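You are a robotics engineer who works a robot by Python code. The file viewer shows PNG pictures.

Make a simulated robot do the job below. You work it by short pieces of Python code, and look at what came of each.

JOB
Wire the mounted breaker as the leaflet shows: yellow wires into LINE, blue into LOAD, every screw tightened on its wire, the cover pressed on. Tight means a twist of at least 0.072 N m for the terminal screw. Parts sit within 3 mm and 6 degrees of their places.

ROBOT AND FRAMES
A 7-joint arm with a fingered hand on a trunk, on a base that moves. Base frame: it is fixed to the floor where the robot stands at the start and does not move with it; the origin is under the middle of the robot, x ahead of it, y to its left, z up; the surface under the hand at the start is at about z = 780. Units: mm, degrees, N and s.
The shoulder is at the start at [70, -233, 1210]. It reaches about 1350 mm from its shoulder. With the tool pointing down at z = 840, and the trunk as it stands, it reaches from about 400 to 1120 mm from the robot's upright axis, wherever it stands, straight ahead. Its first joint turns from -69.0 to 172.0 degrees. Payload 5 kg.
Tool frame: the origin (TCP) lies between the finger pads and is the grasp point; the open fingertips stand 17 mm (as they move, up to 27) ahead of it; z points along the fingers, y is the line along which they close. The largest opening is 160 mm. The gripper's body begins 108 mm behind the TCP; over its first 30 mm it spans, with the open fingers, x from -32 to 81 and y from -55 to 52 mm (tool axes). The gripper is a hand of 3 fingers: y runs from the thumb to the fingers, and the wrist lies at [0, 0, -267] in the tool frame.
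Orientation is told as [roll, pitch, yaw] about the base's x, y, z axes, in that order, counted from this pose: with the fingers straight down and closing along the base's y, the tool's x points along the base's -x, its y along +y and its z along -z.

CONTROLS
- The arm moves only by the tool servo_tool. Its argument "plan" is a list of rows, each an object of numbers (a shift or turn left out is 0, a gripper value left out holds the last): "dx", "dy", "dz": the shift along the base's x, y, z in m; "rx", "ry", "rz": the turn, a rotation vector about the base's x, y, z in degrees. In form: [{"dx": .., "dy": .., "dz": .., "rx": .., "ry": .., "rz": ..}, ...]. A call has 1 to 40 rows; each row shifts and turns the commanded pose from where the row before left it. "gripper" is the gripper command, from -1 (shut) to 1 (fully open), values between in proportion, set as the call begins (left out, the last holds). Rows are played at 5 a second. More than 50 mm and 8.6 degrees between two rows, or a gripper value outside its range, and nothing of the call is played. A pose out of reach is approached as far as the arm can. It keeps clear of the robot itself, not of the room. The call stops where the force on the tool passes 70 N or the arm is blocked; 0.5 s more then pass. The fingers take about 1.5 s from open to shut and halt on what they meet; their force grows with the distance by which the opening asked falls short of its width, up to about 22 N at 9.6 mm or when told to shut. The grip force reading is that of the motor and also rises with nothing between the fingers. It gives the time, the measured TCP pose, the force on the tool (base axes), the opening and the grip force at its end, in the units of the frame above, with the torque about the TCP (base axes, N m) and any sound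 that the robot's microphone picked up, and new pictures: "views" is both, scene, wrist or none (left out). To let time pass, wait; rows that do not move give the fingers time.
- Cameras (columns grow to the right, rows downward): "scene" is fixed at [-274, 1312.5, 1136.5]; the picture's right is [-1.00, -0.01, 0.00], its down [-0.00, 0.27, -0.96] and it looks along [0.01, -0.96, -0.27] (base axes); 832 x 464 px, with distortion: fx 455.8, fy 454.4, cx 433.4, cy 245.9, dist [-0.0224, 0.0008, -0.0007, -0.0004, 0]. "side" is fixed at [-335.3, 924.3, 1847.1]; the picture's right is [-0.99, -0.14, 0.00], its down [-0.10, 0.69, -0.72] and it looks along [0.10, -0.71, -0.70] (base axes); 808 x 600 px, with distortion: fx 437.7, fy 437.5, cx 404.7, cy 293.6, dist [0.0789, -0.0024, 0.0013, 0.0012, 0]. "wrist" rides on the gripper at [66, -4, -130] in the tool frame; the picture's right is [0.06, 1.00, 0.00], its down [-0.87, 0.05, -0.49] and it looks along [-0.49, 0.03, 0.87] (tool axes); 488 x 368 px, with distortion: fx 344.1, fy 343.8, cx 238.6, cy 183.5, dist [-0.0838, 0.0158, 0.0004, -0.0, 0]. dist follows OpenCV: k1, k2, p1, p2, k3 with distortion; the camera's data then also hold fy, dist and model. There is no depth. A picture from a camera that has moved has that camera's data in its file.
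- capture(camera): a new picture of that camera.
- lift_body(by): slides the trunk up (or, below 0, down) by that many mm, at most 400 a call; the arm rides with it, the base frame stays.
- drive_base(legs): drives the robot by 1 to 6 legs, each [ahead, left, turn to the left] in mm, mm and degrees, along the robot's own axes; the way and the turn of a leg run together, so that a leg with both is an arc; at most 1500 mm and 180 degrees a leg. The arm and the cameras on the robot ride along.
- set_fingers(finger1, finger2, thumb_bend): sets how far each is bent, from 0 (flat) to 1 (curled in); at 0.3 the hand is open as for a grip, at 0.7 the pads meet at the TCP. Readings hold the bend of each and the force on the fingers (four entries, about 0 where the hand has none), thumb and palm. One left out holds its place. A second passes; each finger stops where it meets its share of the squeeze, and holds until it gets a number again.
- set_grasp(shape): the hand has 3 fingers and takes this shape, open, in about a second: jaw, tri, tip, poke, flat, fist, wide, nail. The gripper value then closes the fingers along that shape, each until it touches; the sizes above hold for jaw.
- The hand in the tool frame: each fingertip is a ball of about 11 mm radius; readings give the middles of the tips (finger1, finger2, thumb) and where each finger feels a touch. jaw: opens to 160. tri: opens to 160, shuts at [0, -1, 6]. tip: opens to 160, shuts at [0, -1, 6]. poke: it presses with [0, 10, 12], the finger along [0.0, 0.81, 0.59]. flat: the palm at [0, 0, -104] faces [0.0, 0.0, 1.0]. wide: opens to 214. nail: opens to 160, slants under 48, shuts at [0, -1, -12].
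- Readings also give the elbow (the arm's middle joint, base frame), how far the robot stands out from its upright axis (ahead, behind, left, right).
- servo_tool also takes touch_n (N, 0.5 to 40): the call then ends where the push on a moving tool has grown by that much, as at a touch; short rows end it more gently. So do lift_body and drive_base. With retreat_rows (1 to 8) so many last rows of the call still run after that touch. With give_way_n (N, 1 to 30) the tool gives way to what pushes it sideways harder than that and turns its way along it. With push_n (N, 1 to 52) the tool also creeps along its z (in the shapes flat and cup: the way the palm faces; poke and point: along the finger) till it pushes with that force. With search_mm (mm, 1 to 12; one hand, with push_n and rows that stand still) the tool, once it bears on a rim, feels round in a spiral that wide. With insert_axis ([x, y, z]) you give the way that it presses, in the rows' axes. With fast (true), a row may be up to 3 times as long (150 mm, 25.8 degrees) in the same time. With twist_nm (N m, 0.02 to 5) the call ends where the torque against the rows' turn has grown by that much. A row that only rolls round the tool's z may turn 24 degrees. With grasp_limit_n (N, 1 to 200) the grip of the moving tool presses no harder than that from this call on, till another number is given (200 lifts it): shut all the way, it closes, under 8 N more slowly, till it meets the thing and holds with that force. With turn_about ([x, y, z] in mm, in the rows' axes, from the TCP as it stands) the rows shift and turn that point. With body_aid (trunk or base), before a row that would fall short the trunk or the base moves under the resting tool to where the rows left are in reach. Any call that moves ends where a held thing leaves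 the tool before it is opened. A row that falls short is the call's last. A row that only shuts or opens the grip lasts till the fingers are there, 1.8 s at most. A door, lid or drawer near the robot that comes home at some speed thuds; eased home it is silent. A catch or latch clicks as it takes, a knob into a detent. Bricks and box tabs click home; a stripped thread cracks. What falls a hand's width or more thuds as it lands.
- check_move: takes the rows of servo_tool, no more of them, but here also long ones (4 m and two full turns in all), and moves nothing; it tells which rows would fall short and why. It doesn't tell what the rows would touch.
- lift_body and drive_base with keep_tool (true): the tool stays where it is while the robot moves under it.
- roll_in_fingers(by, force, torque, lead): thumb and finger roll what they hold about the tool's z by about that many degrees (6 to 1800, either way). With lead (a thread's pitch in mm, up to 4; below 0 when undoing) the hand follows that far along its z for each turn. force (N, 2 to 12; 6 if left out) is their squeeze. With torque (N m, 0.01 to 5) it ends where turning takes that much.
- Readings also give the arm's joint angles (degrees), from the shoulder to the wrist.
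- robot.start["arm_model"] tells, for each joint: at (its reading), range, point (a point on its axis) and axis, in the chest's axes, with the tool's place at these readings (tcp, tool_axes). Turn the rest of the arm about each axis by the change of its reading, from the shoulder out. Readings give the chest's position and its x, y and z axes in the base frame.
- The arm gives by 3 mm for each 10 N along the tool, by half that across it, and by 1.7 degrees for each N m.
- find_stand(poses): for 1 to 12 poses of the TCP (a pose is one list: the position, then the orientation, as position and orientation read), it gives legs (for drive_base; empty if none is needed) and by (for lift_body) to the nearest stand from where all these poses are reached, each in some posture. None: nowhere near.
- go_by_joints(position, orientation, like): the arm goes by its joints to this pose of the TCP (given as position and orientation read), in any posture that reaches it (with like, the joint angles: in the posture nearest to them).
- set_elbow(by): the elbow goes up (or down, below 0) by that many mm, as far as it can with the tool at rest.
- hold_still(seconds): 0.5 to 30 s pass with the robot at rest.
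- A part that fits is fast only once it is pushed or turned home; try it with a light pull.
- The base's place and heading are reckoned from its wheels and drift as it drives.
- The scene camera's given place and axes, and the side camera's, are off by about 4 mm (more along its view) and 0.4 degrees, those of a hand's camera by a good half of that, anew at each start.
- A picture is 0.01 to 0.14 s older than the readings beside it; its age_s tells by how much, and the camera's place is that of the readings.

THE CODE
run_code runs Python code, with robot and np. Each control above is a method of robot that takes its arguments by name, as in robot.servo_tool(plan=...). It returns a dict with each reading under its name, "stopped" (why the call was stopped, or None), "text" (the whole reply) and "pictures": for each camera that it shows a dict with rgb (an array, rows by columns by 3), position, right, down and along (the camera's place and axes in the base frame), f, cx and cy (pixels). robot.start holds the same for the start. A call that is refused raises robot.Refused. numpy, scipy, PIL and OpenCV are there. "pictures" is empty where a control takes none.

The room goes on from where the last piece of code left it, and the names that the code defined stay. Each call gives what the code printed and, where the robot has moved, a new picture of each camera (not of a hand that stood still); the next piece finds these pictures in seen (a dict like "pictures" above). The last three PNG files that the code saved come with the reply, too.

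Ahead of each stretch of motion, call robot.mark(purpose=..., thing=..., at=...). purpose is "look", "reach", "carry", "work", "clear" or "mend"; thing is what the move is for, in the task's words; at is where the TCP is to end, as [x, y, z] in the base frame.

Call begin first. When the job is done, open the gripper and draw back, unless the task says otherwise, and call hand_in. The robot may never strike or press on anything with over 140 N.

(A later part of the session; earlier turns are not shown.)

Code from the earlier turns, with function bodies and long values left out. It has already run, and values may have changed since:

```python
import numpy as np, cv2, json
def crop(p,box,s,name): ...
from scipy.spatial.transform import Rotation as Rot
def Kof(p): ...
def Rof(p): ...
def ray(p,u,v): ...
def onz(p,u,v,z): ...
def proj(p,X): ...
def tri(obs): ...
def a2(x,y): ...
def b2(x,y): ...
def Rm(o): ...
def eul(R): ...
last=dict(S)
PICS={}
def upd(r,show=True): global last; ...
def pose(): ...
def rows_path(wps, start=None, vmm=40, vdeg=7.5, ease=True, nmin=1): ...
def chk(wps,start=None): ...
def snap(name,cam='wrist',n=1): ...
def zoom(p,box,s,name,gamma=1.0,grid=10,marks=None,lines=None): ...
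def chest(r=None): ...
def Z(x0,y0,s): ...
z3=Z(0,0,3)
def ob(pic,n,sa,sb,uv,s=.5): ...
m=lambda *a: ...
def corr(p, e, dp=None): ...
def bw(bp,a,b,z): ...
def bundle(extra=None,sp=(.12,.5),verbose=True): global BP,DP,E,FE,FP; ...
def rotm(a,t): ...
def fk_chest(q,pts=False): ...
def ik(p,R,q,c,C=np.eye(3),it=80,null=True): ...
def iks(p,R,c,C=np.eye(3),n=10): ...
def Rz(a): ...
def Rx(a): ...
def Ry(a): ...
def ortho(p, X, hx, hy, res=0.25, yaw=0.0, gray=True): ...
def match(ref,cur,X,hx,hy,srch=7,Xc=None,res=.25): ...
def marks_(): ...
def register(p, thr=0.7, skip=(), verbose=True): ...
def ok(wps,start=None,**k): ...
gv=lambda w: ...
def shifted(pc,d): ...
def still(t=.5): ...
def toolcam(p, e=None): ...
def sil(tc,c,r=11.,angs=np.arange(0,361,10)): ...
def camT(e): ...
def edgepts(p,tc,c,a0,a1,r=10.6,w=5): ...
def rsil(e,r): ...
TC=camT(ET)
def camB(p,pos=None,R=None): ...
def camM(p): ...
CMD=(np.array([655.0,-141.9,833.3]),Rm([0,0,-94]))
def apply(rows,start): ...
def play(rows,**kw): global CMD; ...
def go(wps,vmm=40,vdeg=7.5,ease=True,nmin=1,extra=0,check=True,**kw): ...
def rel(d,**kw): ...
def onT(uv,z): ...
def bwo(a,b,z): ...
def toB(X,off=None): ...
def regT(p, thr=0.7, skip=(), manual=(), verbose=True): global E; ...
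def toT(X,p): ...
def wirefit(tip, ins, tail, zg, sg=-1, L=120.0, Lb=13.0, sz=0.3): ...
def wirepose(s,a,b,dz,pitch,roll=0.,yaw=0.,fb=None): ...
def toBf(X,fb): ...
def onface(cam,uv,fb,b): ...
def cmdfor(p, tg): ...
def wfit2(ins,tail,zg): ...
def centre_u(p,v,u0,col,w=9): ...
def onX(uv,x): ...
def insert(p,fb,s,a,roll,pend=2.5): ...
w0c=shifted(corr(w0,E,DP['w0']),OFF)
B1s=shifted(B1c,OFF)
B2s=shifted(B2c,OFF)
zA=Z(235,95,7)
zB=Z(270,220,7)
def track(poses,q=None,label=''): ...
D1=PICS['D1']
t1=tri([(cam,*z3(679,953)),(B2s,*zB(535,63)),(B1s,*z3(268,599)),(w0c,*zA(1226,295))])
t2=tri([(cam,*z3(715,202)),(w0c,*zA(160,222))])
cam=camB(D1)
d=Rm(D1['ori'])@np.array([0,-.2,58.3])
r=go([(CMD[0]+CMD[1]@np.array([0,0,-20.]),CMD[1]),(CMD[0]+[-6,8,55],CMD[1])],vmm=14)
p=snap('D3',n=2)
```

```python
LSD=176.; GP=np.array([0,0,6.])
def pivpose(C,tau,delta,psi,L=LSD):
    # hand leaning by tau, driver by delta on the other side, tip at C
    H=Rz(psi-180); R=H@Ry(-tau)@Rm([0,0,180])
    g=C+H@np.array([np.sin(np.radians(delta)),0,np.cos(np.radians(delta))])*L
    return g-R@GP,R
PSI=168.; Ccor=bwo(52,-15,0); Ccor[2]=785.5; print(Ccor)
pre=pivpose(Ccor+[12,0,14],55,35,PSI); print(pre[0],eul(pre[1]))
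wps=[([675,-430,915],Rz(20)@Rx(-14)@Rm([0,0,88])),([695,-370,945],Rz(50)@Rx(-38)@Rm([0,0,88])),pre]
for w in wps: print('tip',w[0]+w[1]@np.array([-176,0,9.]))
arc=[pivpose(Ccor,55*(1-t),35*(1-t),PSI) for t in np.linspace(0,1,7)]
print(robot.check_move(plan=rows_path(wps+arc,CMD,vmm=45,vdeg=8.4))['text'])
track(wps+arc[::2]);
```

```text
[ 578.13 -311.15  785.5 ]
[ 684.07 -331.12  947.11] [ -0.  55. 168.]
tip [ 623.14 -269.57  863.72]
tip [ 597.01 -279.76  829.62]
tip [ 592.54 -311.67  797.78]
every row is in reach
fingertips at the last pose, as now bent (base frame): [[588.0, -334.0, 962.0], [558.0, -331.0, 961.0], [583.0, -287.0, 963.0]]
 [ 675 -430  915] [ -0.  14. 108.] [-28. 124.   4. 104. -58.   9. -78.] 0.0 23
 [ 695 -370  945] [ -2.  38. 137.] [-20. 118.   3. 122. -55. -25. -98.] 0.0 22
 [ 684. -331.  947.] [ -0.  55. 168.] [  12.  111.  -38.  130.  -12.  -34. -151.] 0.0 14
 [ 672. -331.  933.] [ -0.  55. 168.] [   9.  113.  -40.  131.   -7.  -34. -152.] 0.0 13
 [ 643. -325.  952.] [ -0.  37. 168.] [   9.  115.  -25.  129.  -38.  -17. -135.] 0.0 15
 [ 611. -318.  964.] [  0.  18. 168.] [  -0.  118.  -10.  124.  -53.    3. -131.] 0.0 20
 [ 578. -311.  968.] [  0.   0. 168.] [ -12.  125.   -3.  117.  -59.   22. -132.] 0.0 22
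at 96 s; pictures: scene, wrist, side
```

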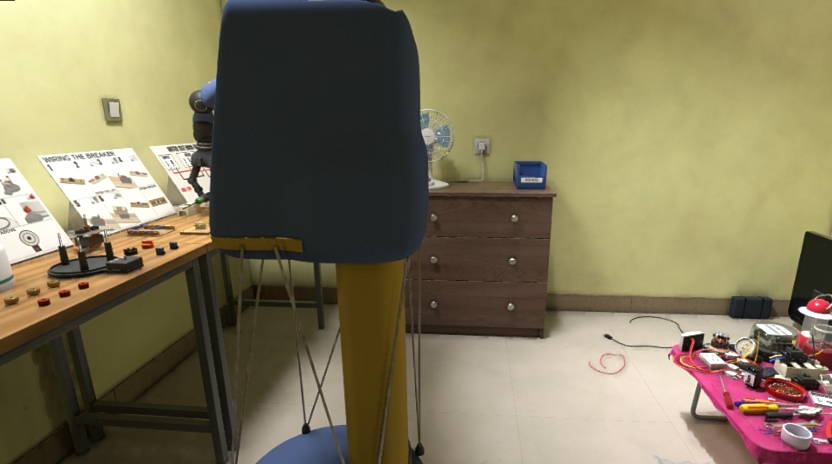

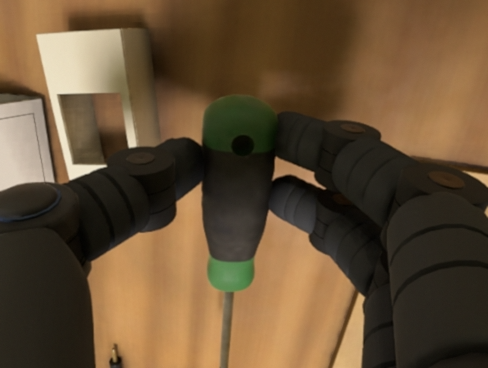

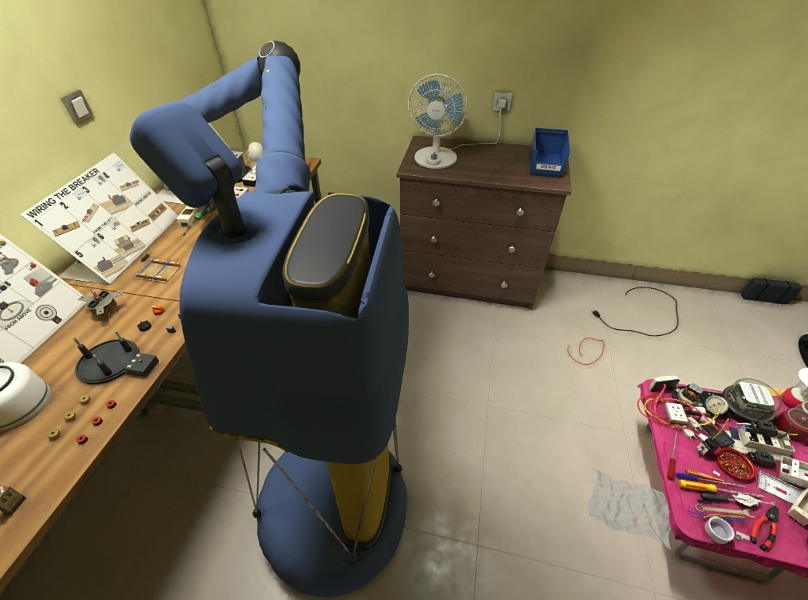

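```python
robot.mark(purpose='work',thing='screwdriver: swing it along the fingers',at=list(arc[-1][0]))
r=go(wps,vmm=40,vdeg=8.2,extra=1); print(r['fingertips'],r['finger forces'])
p=snap('D4',n=3); zoom(p,(0,0,488,368),2.5,'a.png',grid=20,gamma=.7)
```

```text
t 99.1 pos [683.8, -332.5, 948.1] ori [0.1, 54.8, 168.0] F [0.3, 0.3, -1.0] T [-0.01, 0.0, 0.01] w 25.2 gf 14.9 stop None J [6.2, 114.2, -35.2, 130.3, -8.6, -33.6, -149.7]
   >> ['touch: [[14.6, 13.1, 4.9], [-14.7, 16.1, 5.6], [-0.4, -16.0, 5.1]]', "joints allow a turn about the tool's z of: [320.0, -20.0]"]
[[14.9, 21.3, 5.4], [-15.1, 24.1, 6.3], [0.4, -25.2, 4.9]] [6.1, 8.4, 0.0, 0.0, 14.5, 0.0]
at 99 s; pictures: scene, wrist, side, a.png
```

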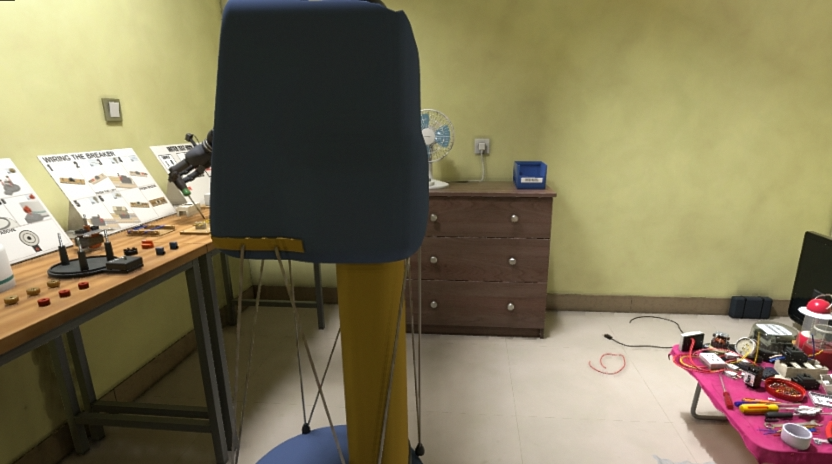

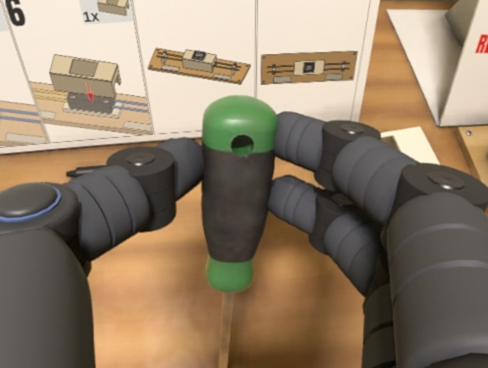

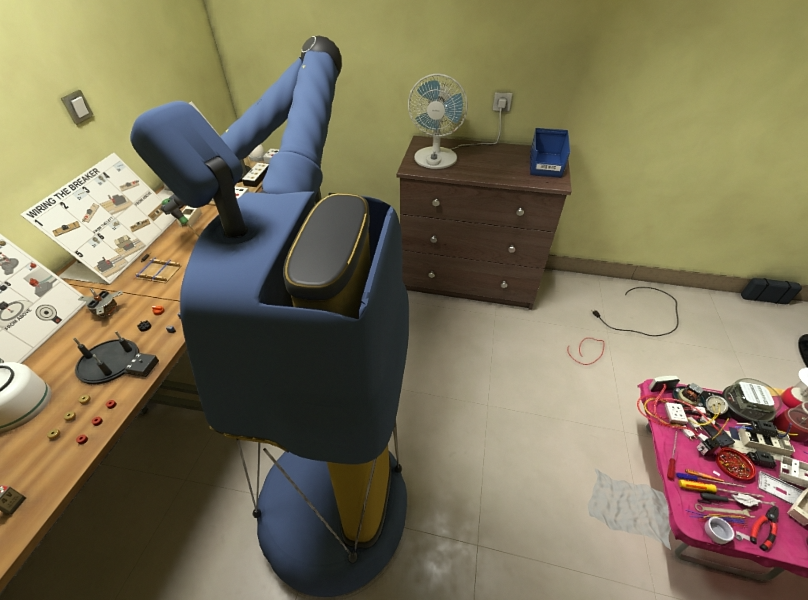

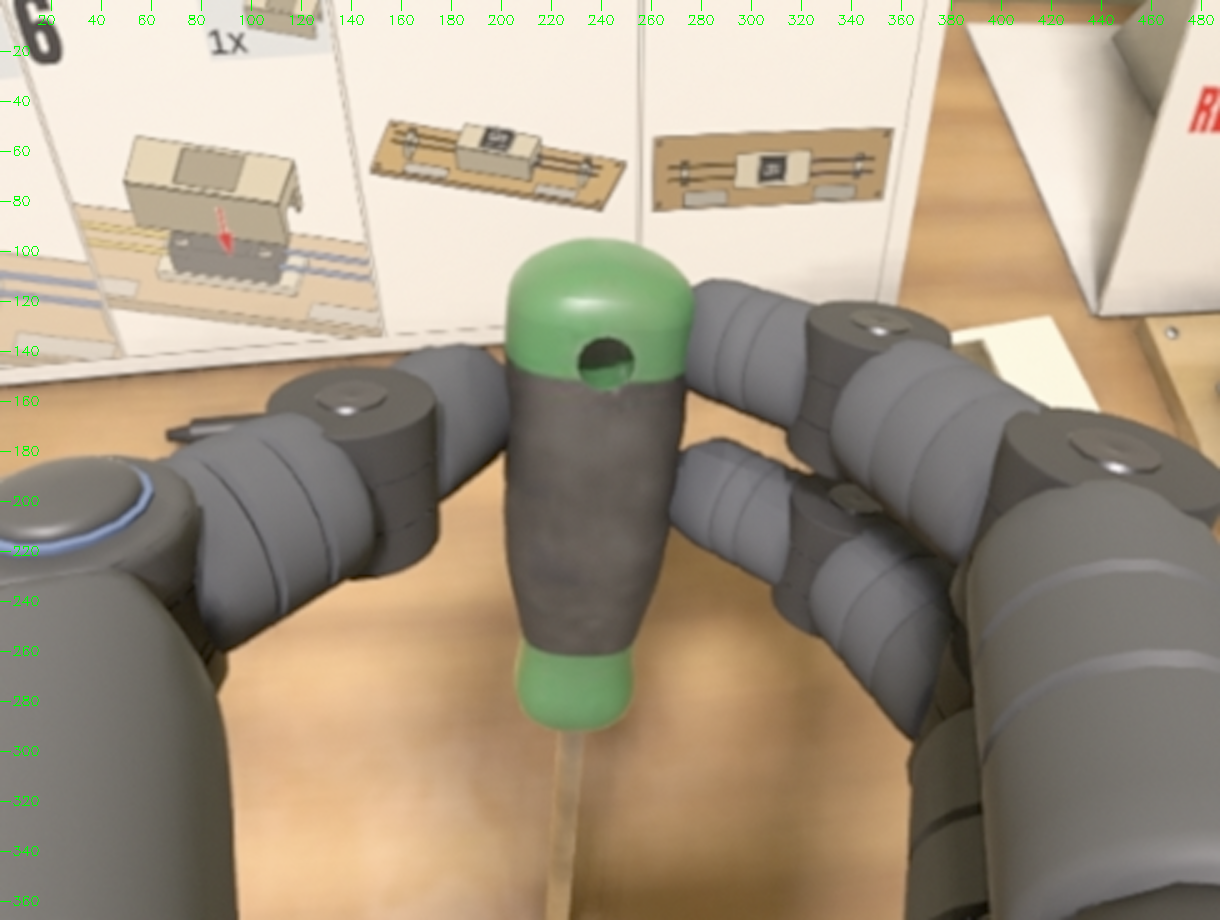

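```python
r=rel([-4,.3,-21],vmm=2.5,ease=False,touch_n=1.5)
def sdtip(t=(-176,0,8.)): p,R=pose(); return p+R@np.array(t)
print('tip',sdtip(),toB(sdtip()))
r=go([(CMD[0]+[-2,0,1.0],CMD[1]),(CMD[0]+[-18,1.2,1.0],CMD[1])],vmm=2,ease=False,touch_n=1.5)
print('tip',sdtip(),toB(sdtip())); print(r['fingertips'],r['finger forces'])
p=snap('D5',n=3); zoom(p,(100,60,400,368),3,'a.png',grid=20,gamma=.7)
```

```text
t 101.7 pos [679.3, -330.8, 928.2] ori [0.0, 54.7, 167.9] F [-0.5, 0.4, 0.1] T [-0.01, 0.06, 0.04] w 25.3 gf 15.1 stop stopped in row 9: the force on the tool changed by as much as was asked; the commanded pose now lies on the row's line, as far along as the tool got J [5.8, 112.6, -36.8, 130.2, -6.7, -34.8, -152.0]
   >> ['touch: [[15.0, 12.6, 5.7], [-14.9, 15.9, 5.7], [0.0, -16.2, 4.9]]', "joints allow a turn about the tool's z of: [330.0, -20.0]", "stopped in row 9: the force on the tool changed by as much as was asked; the commanded pose now lies on the row's line, as far along as the tool got"]
   (commanded pose taken from the reading; off by [ 0.8 -0.  -2.1] )
tip [ 586.24 -310.85  779.94] [ 60.06 -14.12 781.74]
t 103.7 pos [670.6, -330.3, 928.6] ori [0.0, 54.8, 167.9] F [0.2, -0.4, 0.5] T [0.02, 0.03, -0.02] w 25.3 gf 15.7 stop stopped in row 7: the force on the tool changed by as much as was asked; the commanded pose now lies on the row's line, as far along as the tool got J [6.5, 113.6, -38.6, 131.1, -5.2, -34.9, -152.4]
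   >> ['touch: [[14.8, 13.0, 6.7], [-15.7, 15.2, 5.8], [-0.1, -16.2, 5.1]]', "joints allow a turn about the tool's z of: [330.0, -20.0]", "stopped in row 7: the force on the tool changed by as much as was asked; the commanded pose now lies on the row's line, as far along as the tool got"]
   (commanded pose taken from the reading; off by [-9.3  0.7  0.6] )
tip [ 577.79 -310.4   780.17] [ 51.61 -14.28 781.97]
[[14.9, 21.3, 5.4], [-15.1, 24.1, 6.3], [0.4, -25.2, 4.9]] [6.1, 9.1, 0.0, 0.0, 15.0, 0.0]
at 104 s; pictures: scene, wrist, side, a.png
```

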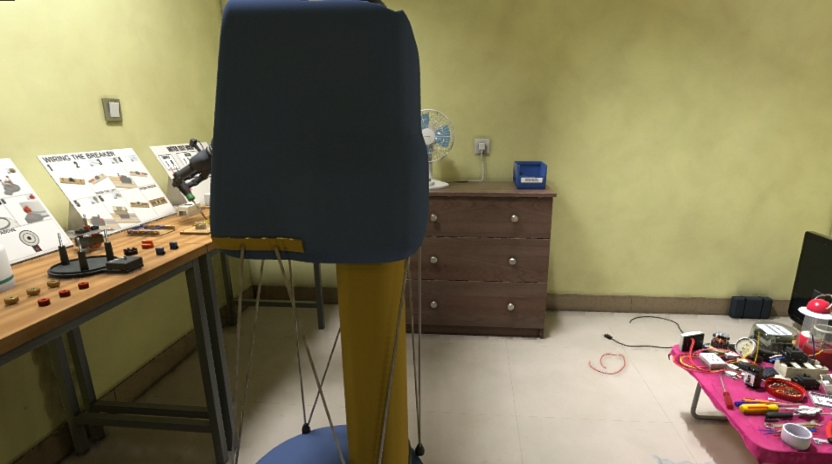

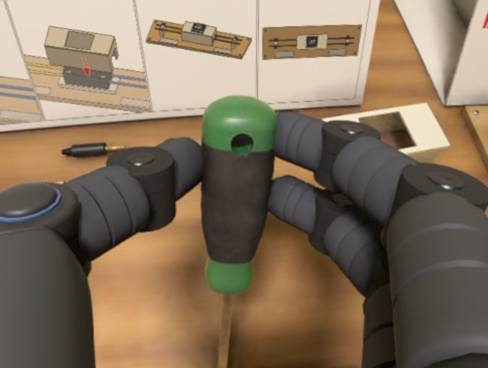

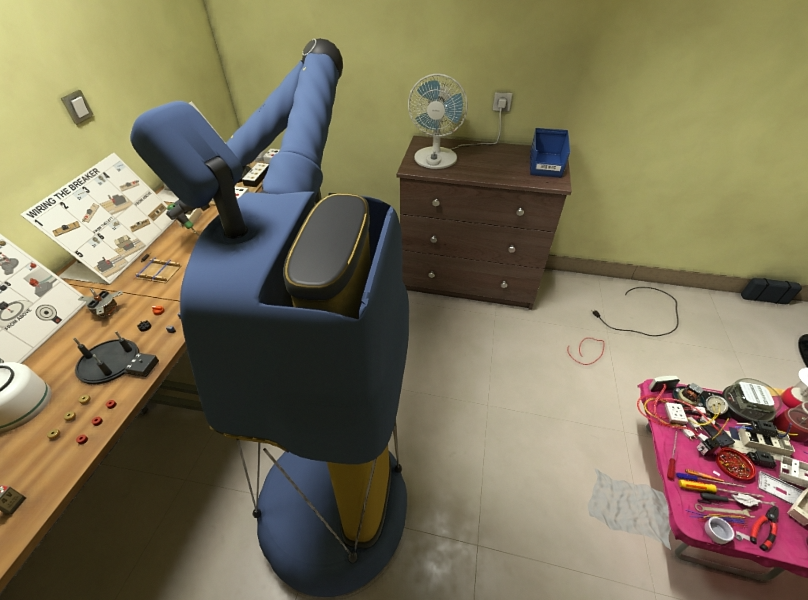

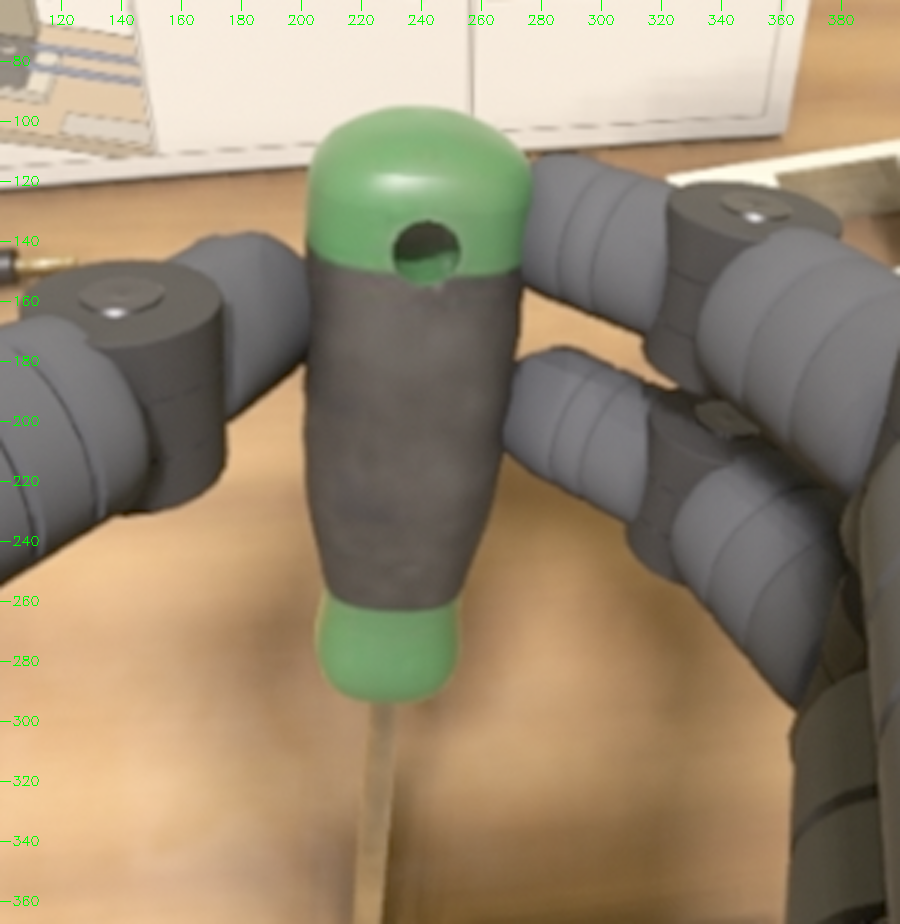

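```python
g=CMD[0]+CMD[1]@GP; Ccor=np.array([577.3,-310.3,783.3]); v=g-Ccor; L=np.linalg.norm(v); d0=np.degrees(np.arccos(v[2]/L)); print(v,L,d0,np.degrees(np.arctan2(v[1],v[0])))
arc=[pivpose(Ccor,55*(1-t),d0*(1-t),PSI,L) for t in np.linspace(0,1,19)]
print(arc[0][0]-CMD[0])
r=go(arc[1:10],vmm=12,vdeg=3.2,ease=False); print(r['fingertips'],r['finger forces'])
p=snap('D6',n=3); zoom(p,(100,0,400,368),3,'a.png',grid=20,gamma=.7)
```

```text
[ 98.09 -21.03 141.84] 173.73419861485186 35.27122826882114 -12.099002154667842
[ 0.02  0.16 -0.02]
t 105.9 pos [625.5, -321.5, 955.0] ori [0.1, 27.7, 167.9] F [-0.5, 0.4, 0.2] T [0.0, -0.07, 0.0] w 23.9 gf 14.4 stop None J [-2.1, 126.2, -20.6, 127.4, -32.9, -5.7, -129.2]
   >> ['touch: [[13.6, 13.1, 3.8], [-9.0, 14.6, 15.9], [2.1, -14.9, 7.3]]', "joints allow a turn about the tool's z of: [300.0, -40.0]"]
[[14.7, 21.4, 5.6], [-14.9, 18.4, 3.7], [0.2, -22.9, 3.3]] [7.2, 3.1, 0.0, 0.1, 10.4, 0.0]
at 106 s; pictures: scene, wrist, side, a.png
```

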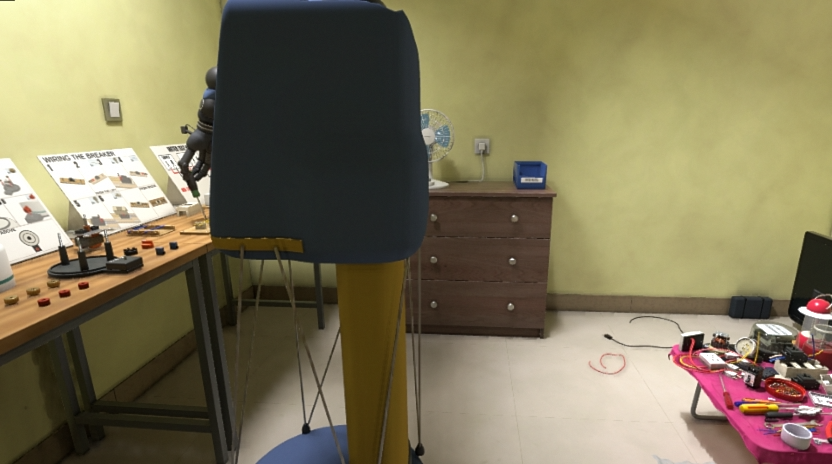

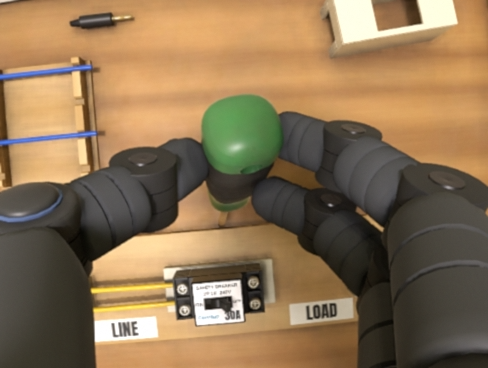

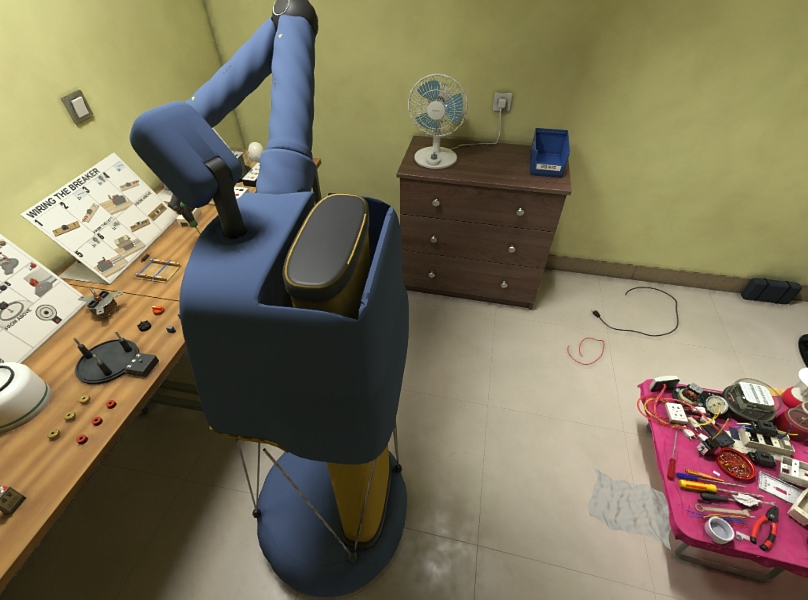

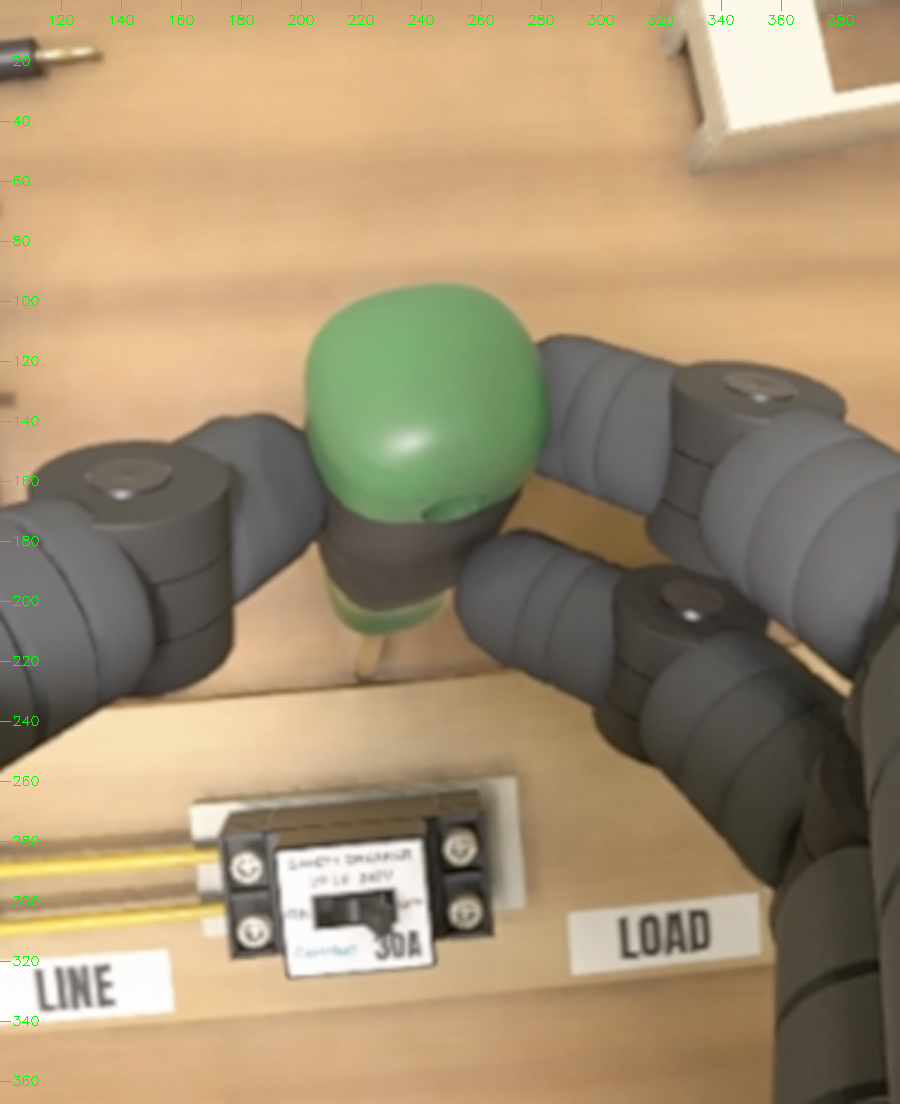

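```python
PV=np.array([7.5,0,5.5]); g=CMD[0]+CMD[1]@PV; v=g-Ccor; L2=np.linalg.norm(v); u0=v/L2; print(L2,CMD[1].T@-u0)
H=Rz(PSI-180)
def leanR(lam,bias): # tool frame standing along a driver that leans to the fingers' side
    R=H@Rm([0,0,180]); return R@Rx(lam)@Ry(bias)
Rf=leanR(15,3); uf=-Rf[:,2]; print('driver up-direction',uf,'in level tool axes',(H@Rm([0,0,180])).T@uf)
def slerpv(a,b,t):
    ax=np.cross(a,b); an=np.arctan2(np.linalg.norm(ax),a@b); return Rot.from_rotvec(ax/np.linalg.norm(ax)*an*t).apply(a)
def slerpR(A,B,t): return Rot.from_rotvec(Rot.from_matrix(B@A.T).as_rotvec()*t).as_matrix()@A
arc2=[]
for t in np.linspace(0,1,11)[1:]:
    R=slerpR(CMD[1],Rf,t); arc2.append((Ccor+slerpv(u0,uf,t)*(L2-.3*t)-R@PV,R))
for w in arc2[::3]: print(w[0],eul(w[1]),w[1].T@(Ccor-w[0]))
ok(arc2,start=CMD)
```

```text
179.47065260555445 [-0.73  0.    0.69]
driver up-direction [-0.1  -0.24  0.96] in level tool axes [-0.05  0.26 -0.96]
[ 618.75 -324.12  956.61] [ -1.64  25.06 167.6 ] [-112.77   -0.63  138.67]
[ 596.28 -334.32  961.6 ] [ -6.29  17.69 166.86] [-76.98  -1.15 163.7 ]
[ 573.42 -344.11  963.09] [-10.69  10.29 166.76] [-36.01  -0.53 179.4 ]
[ 550.62 -353.32  961.05] [-15.02   2.9  167.22] [  7.5   -0.   184.67]
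at 106 s; pictures: scene, wrist, side
```

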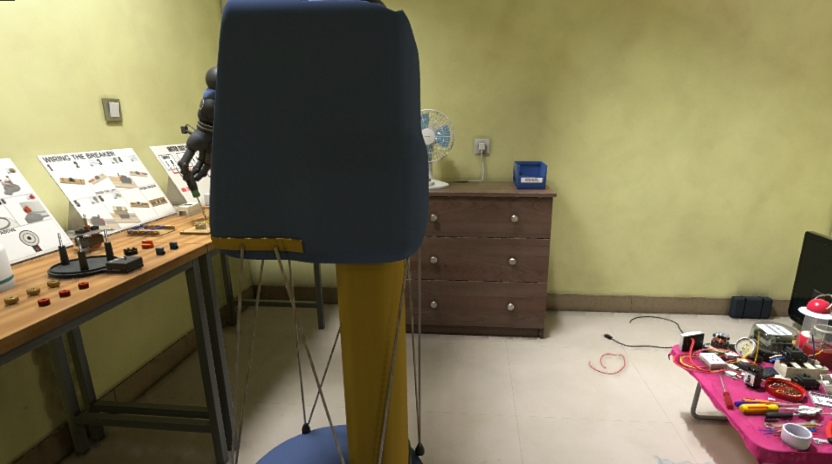

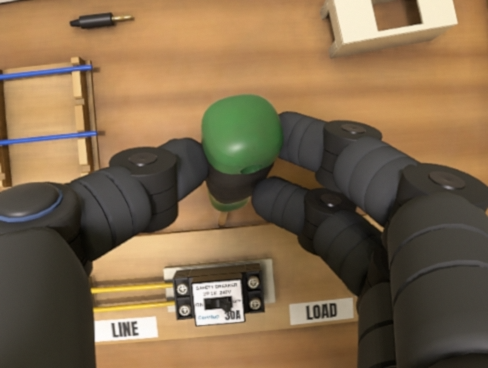

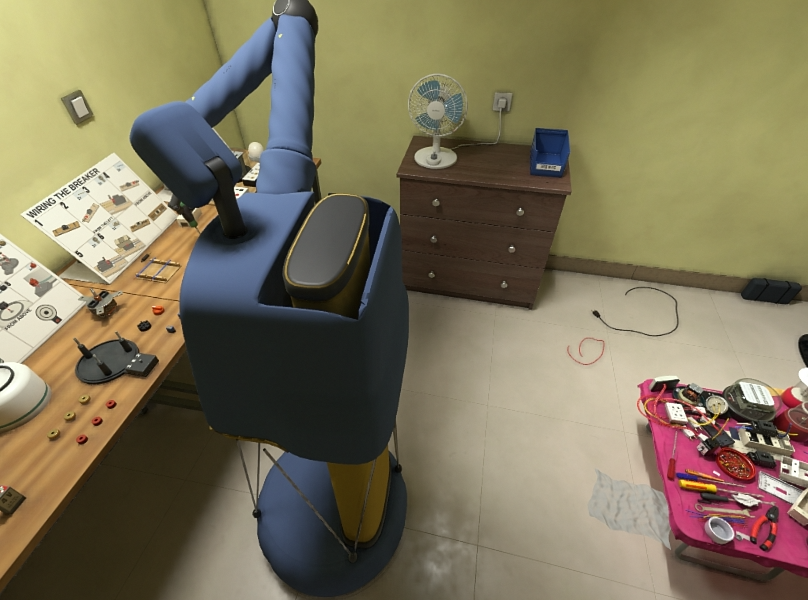

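```python
H=Rz(2); Rf=leanR(15,3); uf=-Rf[:,2]; arc2=[]
for t in np.linspace(0,1,11)[1:]:
    R=slerpR(CMD[1],Rf,t); arc2.append((Ccor+slerpv(u0,uf,t)*(L2-.3*t)-R@PV,R))
for w in arc2[::3]: print(w[0],eul(w[1]),w[1].T@(Ccor-w[0]))
r=go(arc2[:6],vmm=12,vdeg=3.6,ease=False); print(r['fingertips'],r['finger forces'])
p=snap('D7',n=3); zoom(p,(100,0,400,368),3,'a.png',grid=20,gamma=.7)
```

```text
[ 619.79 -324.62  956.29] [ -1.34  24.9  169.1 ] [-113.15   -2.8   138.3 ]
[ 600.62 -336.33  960.74] [ -5.52  17.27 172.68] [-77.93  -7.19 163.03]
[ 581.2  -347.69  962.34] [-10.05   9.91 176.69] [-36.77  -5.93 179.11]
[ 561.82 -358.5   961.05] [ -15.02    2.9  -178.78] [  7.5   -0.   184.67]
t 107.5 pos [587.6, -343.0, 962.5] ori [-8.8, 12.5, 175.3] F [1.1, 0.6, -0.5] T [0.02, -0.06, -0.01] w 21.1 gf 15.0 stop None J [-1.2, 127.6, -23.6, 117.7, -34.7, 22.1, -142.0]
   >> ['touch: [[12.0, 14.7, 5.4], -, [2.6, -12.8, 6.1]]', "joints allow a turn about the tool's z of: [320.0, -30.0]"]
[[14.7, 21.4, 5.6], [-14.8, 11.6, 3.6], [0.4, -21.2, 4.0]] [9.4, 0.0, 0.0, 0.1, 8.5, 0.0]
at 107 s; pictures: scene, wrist, side, a.png
```

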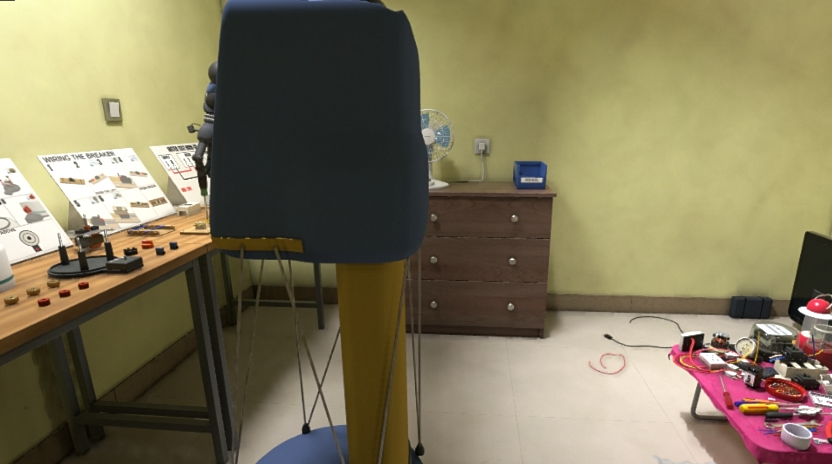

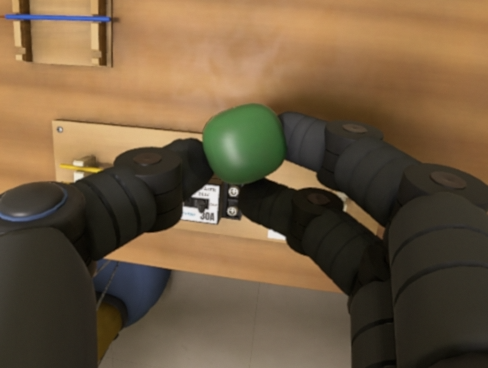

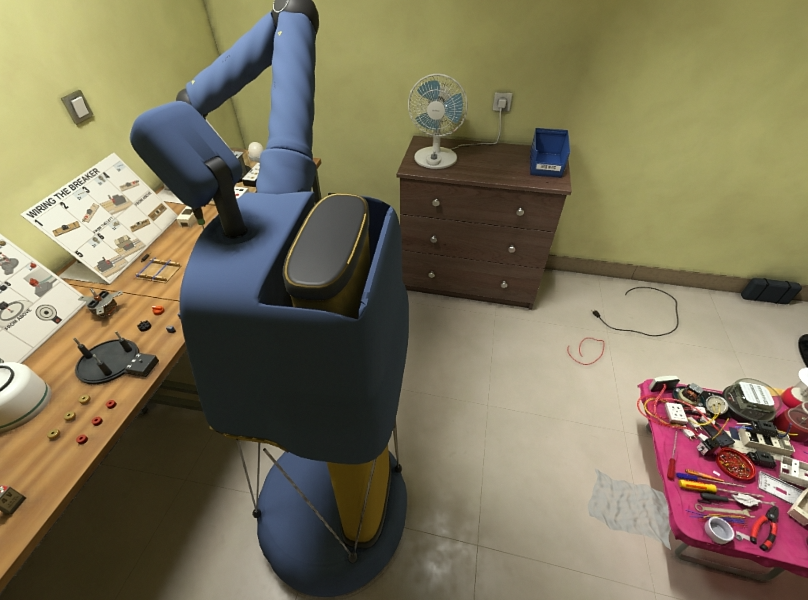

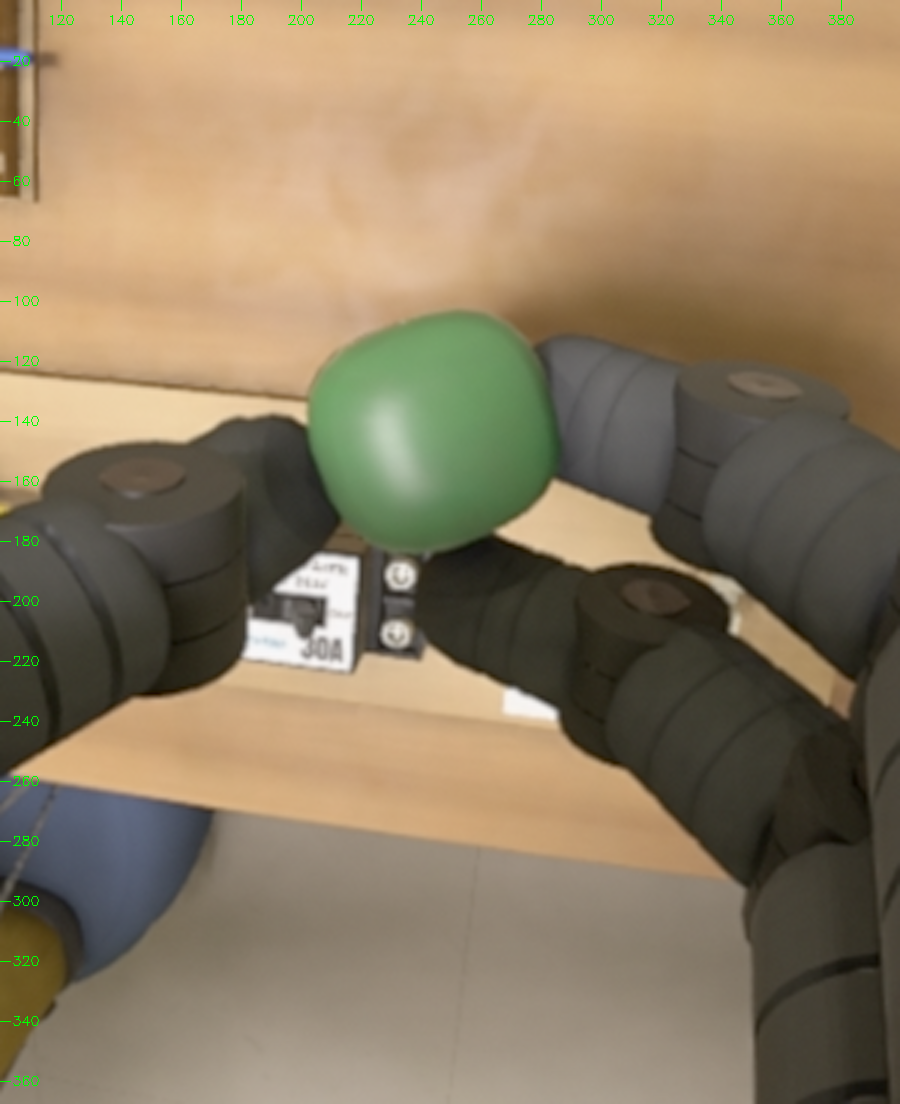

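```python
PV=np.array([7.3,1,5.7]); g=CMD[0]+CMD[1]@PV; v=g-Ccor; L2=np.linalg.norm(v); u0=v/L2; print(L2)
Rf=Rm([0,0,178]); uf=Rf@np.array([PV[0],PV[1],-np.sqrt(L2**2-PV[0]**2-PV[1]**2)])/L2; arc3=[]
for t in np.linspace(0,1,7)[1:]:
    R=slerpR(CMD[1],Rf,t); arc3.append((Ccor+slerpv(u0,uf,t)*L2-R@PV,R))
r=go(arc3,vmm=10,vdeg=3,ease=False,extra=1); print(r['fingertips'],r['finger forces'])
p=snap('D8',n=4); zoom(p,(150,20,350,220),5,'a.png',grid=20,gamma=.7,marks=[proj(TC,[0,0,185]),proj(camB(p),Ccor)])
sc1=snap('s1','scene',6); zoom(sc1,(170,160,230,240),12,'c.png',gamma=.6)
```

```text
179.07804872592482
t 109.0 pos [577.3, -309.0, 969.2] ori [-0.2, 0.1, 178.0] F [-0.2, -1.5, 5.1] T [-0.07, -0.06, 0.01] w 18.5 gf 14.9 stop None J [-13.1, 135.1, -12.0, 118.4, -43.8, 25.5, -137.9]
   >> ['touch: [[13.1, 14.2, 8.5], -, [3.6, -11.7, 6.1]]', "joints allow a turn about the tool's z of: [310.0, -40.0]"]
[[15.1, 19.3, 4.4], [-15.2, 10.1, 2.9], [0.0, -18.1, 2.7]] [9.2, 0.1, 0.0, 0.1, 8.0, 0.0]
at 109 s; pictures: scene, wrist, side, a.png, c.png
```

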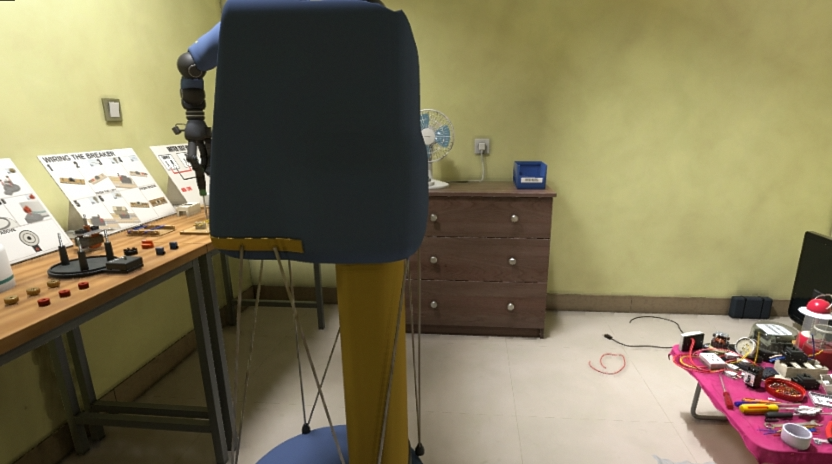

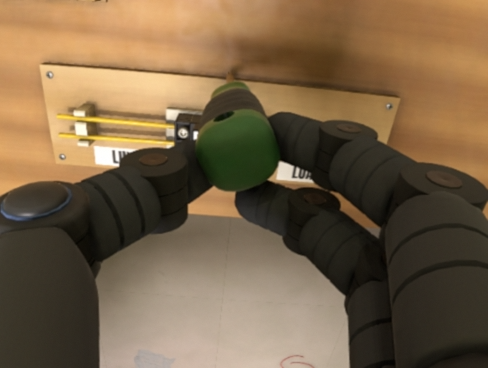

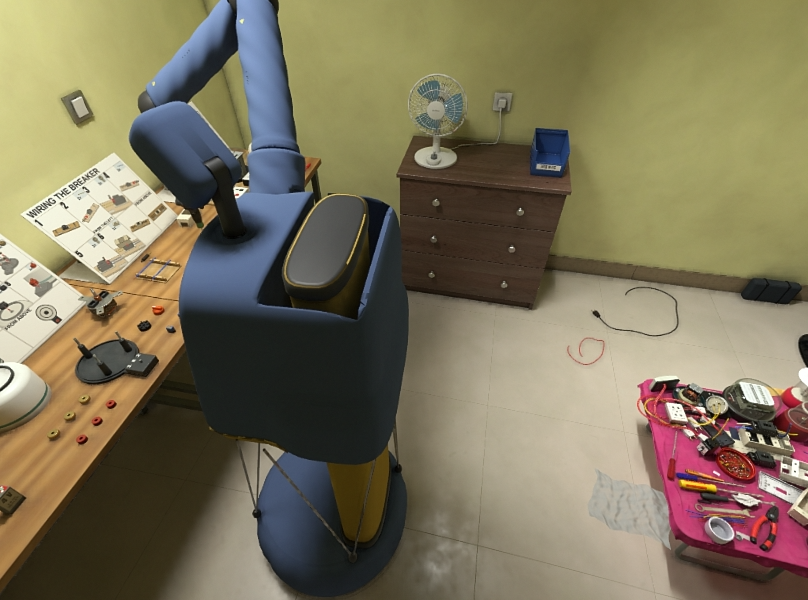

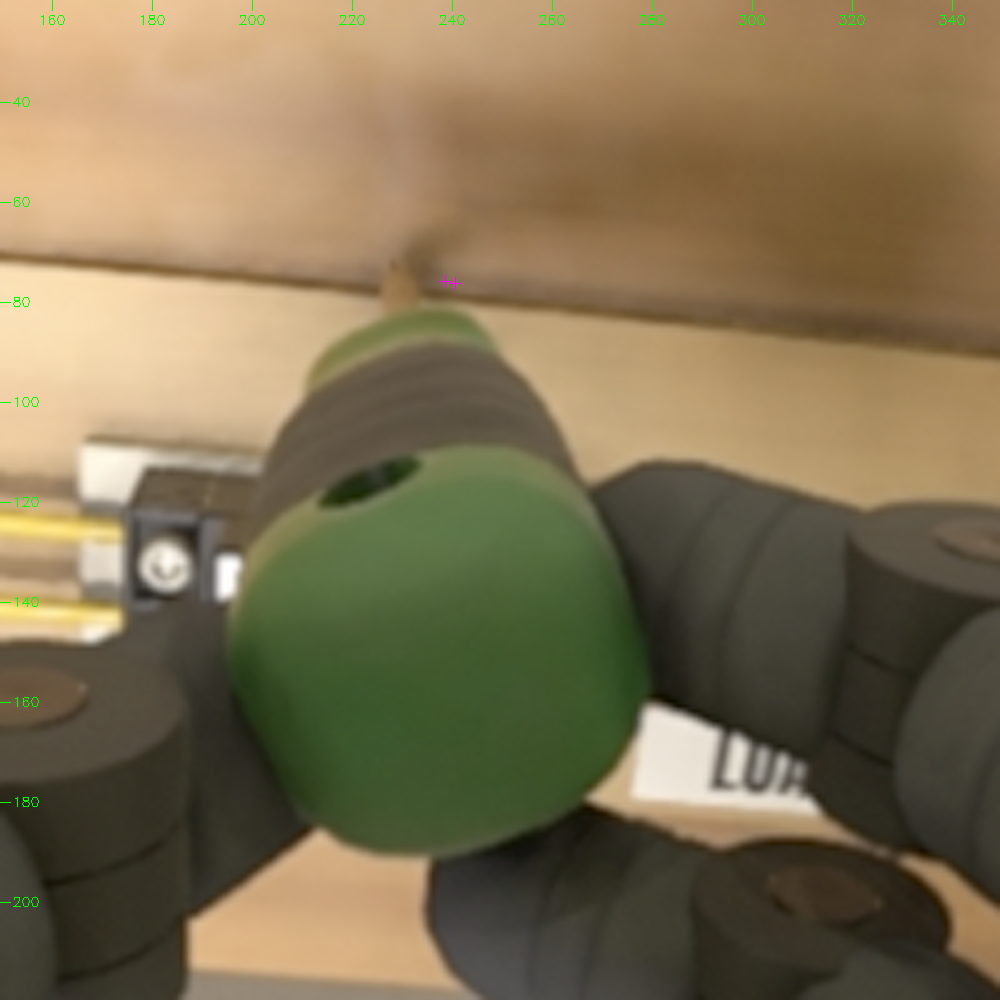

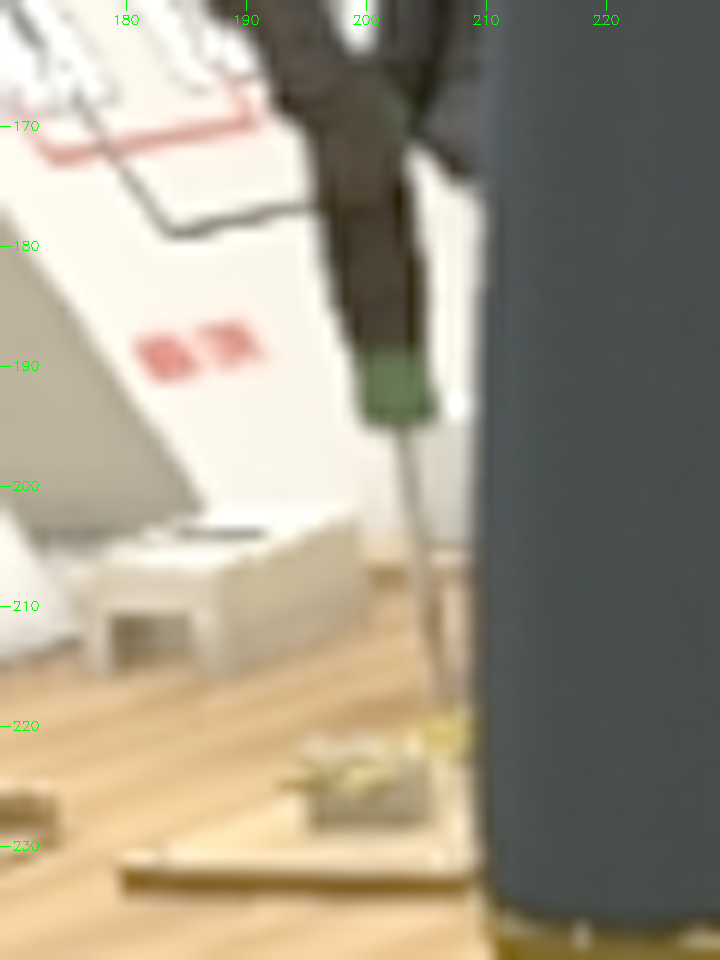

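```python
robot.mark(purpose='carry',thing='screwdriver to the LINE screws',at=[548,-262,1030])
r=go([(CMD[0]+[-9,0,1.2],CMD[1])],vmm=3,ease=False); print(r['fingertips'],r['finger forces'])
p=snap('D9',n=3)
r=go([(CMD[0]+[4,0,14],CMD[1]),(CMD[0]+[6,20,62],CMD[1]),(np.array([562,-258,1035.]),CMD[1])],vmm=16,extra=2); print(r['fingertips'],r['finger forces'])
zoom(PICS['D9'],(190,30,290,130),8,'a.png',gamma=.7)
p=snap('E1',n=4); zoom(p,(170,20,330,160),8,'b.png',gamma=.7)
sc1=snap('s1','scene',6); zoom(sc1,(170,140,230,240),10,'c.png',gamma=.6)
```

```text
t 110.3 pos [569.1, -309.5, 970.7] ori [-0.1, 0.2, 178.0] F [0.4, -0.6, 2.7] T [-0.15, -0.09, -0.05] w 16.6 gf 15.7 stop None J [-11.3, 132.3, -10.7, 119.2, -47.9, 24.3, -138.8]
   >> ['touch: [[13.0, 13.5, 10.4], -, [3.2, -11.7, 6.3]]', "joints allow a turn about the tool's z of: [310.0, -30.0]"]
[[15.1, 19.3, 4.4], [-14.6, 9.0, 2.4], [0.0, -17.5, 4.4]] [8.7, 0.0, 0.0, 0.1, 8.0, 0.0]
t 112.3 pos [561.8, -257.3, 1036.4] ori [-0.2, 0.0, 178.0] F [0.0, 0.5, -1.6] T [-0.01, 0.0, 0.01] w 13.6 gf 15.2 stop None J [-6.6, 133.6, -4.4, 122.7, -53.9, 28.9, -134.6]
   >> ['mean force: [-0.16, 0.56, -0.63]', 'touch: [[12.1, 14.8, 12.2], -, [2.8, -11.4, 6.4]]', "joints allow a turn about the tool's z of: [310.0, -40.0]"]
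[[14.6, 17.9, 6.2], [-14.9, 7.5, 1.3], [0.3, -16.6, 4.4]] [8.8, 0.0, 0.0, 0.0, 8.6, 0.0]
at 112 s; pictures: scene, wrist, side, a.png, b.png, c.png
```

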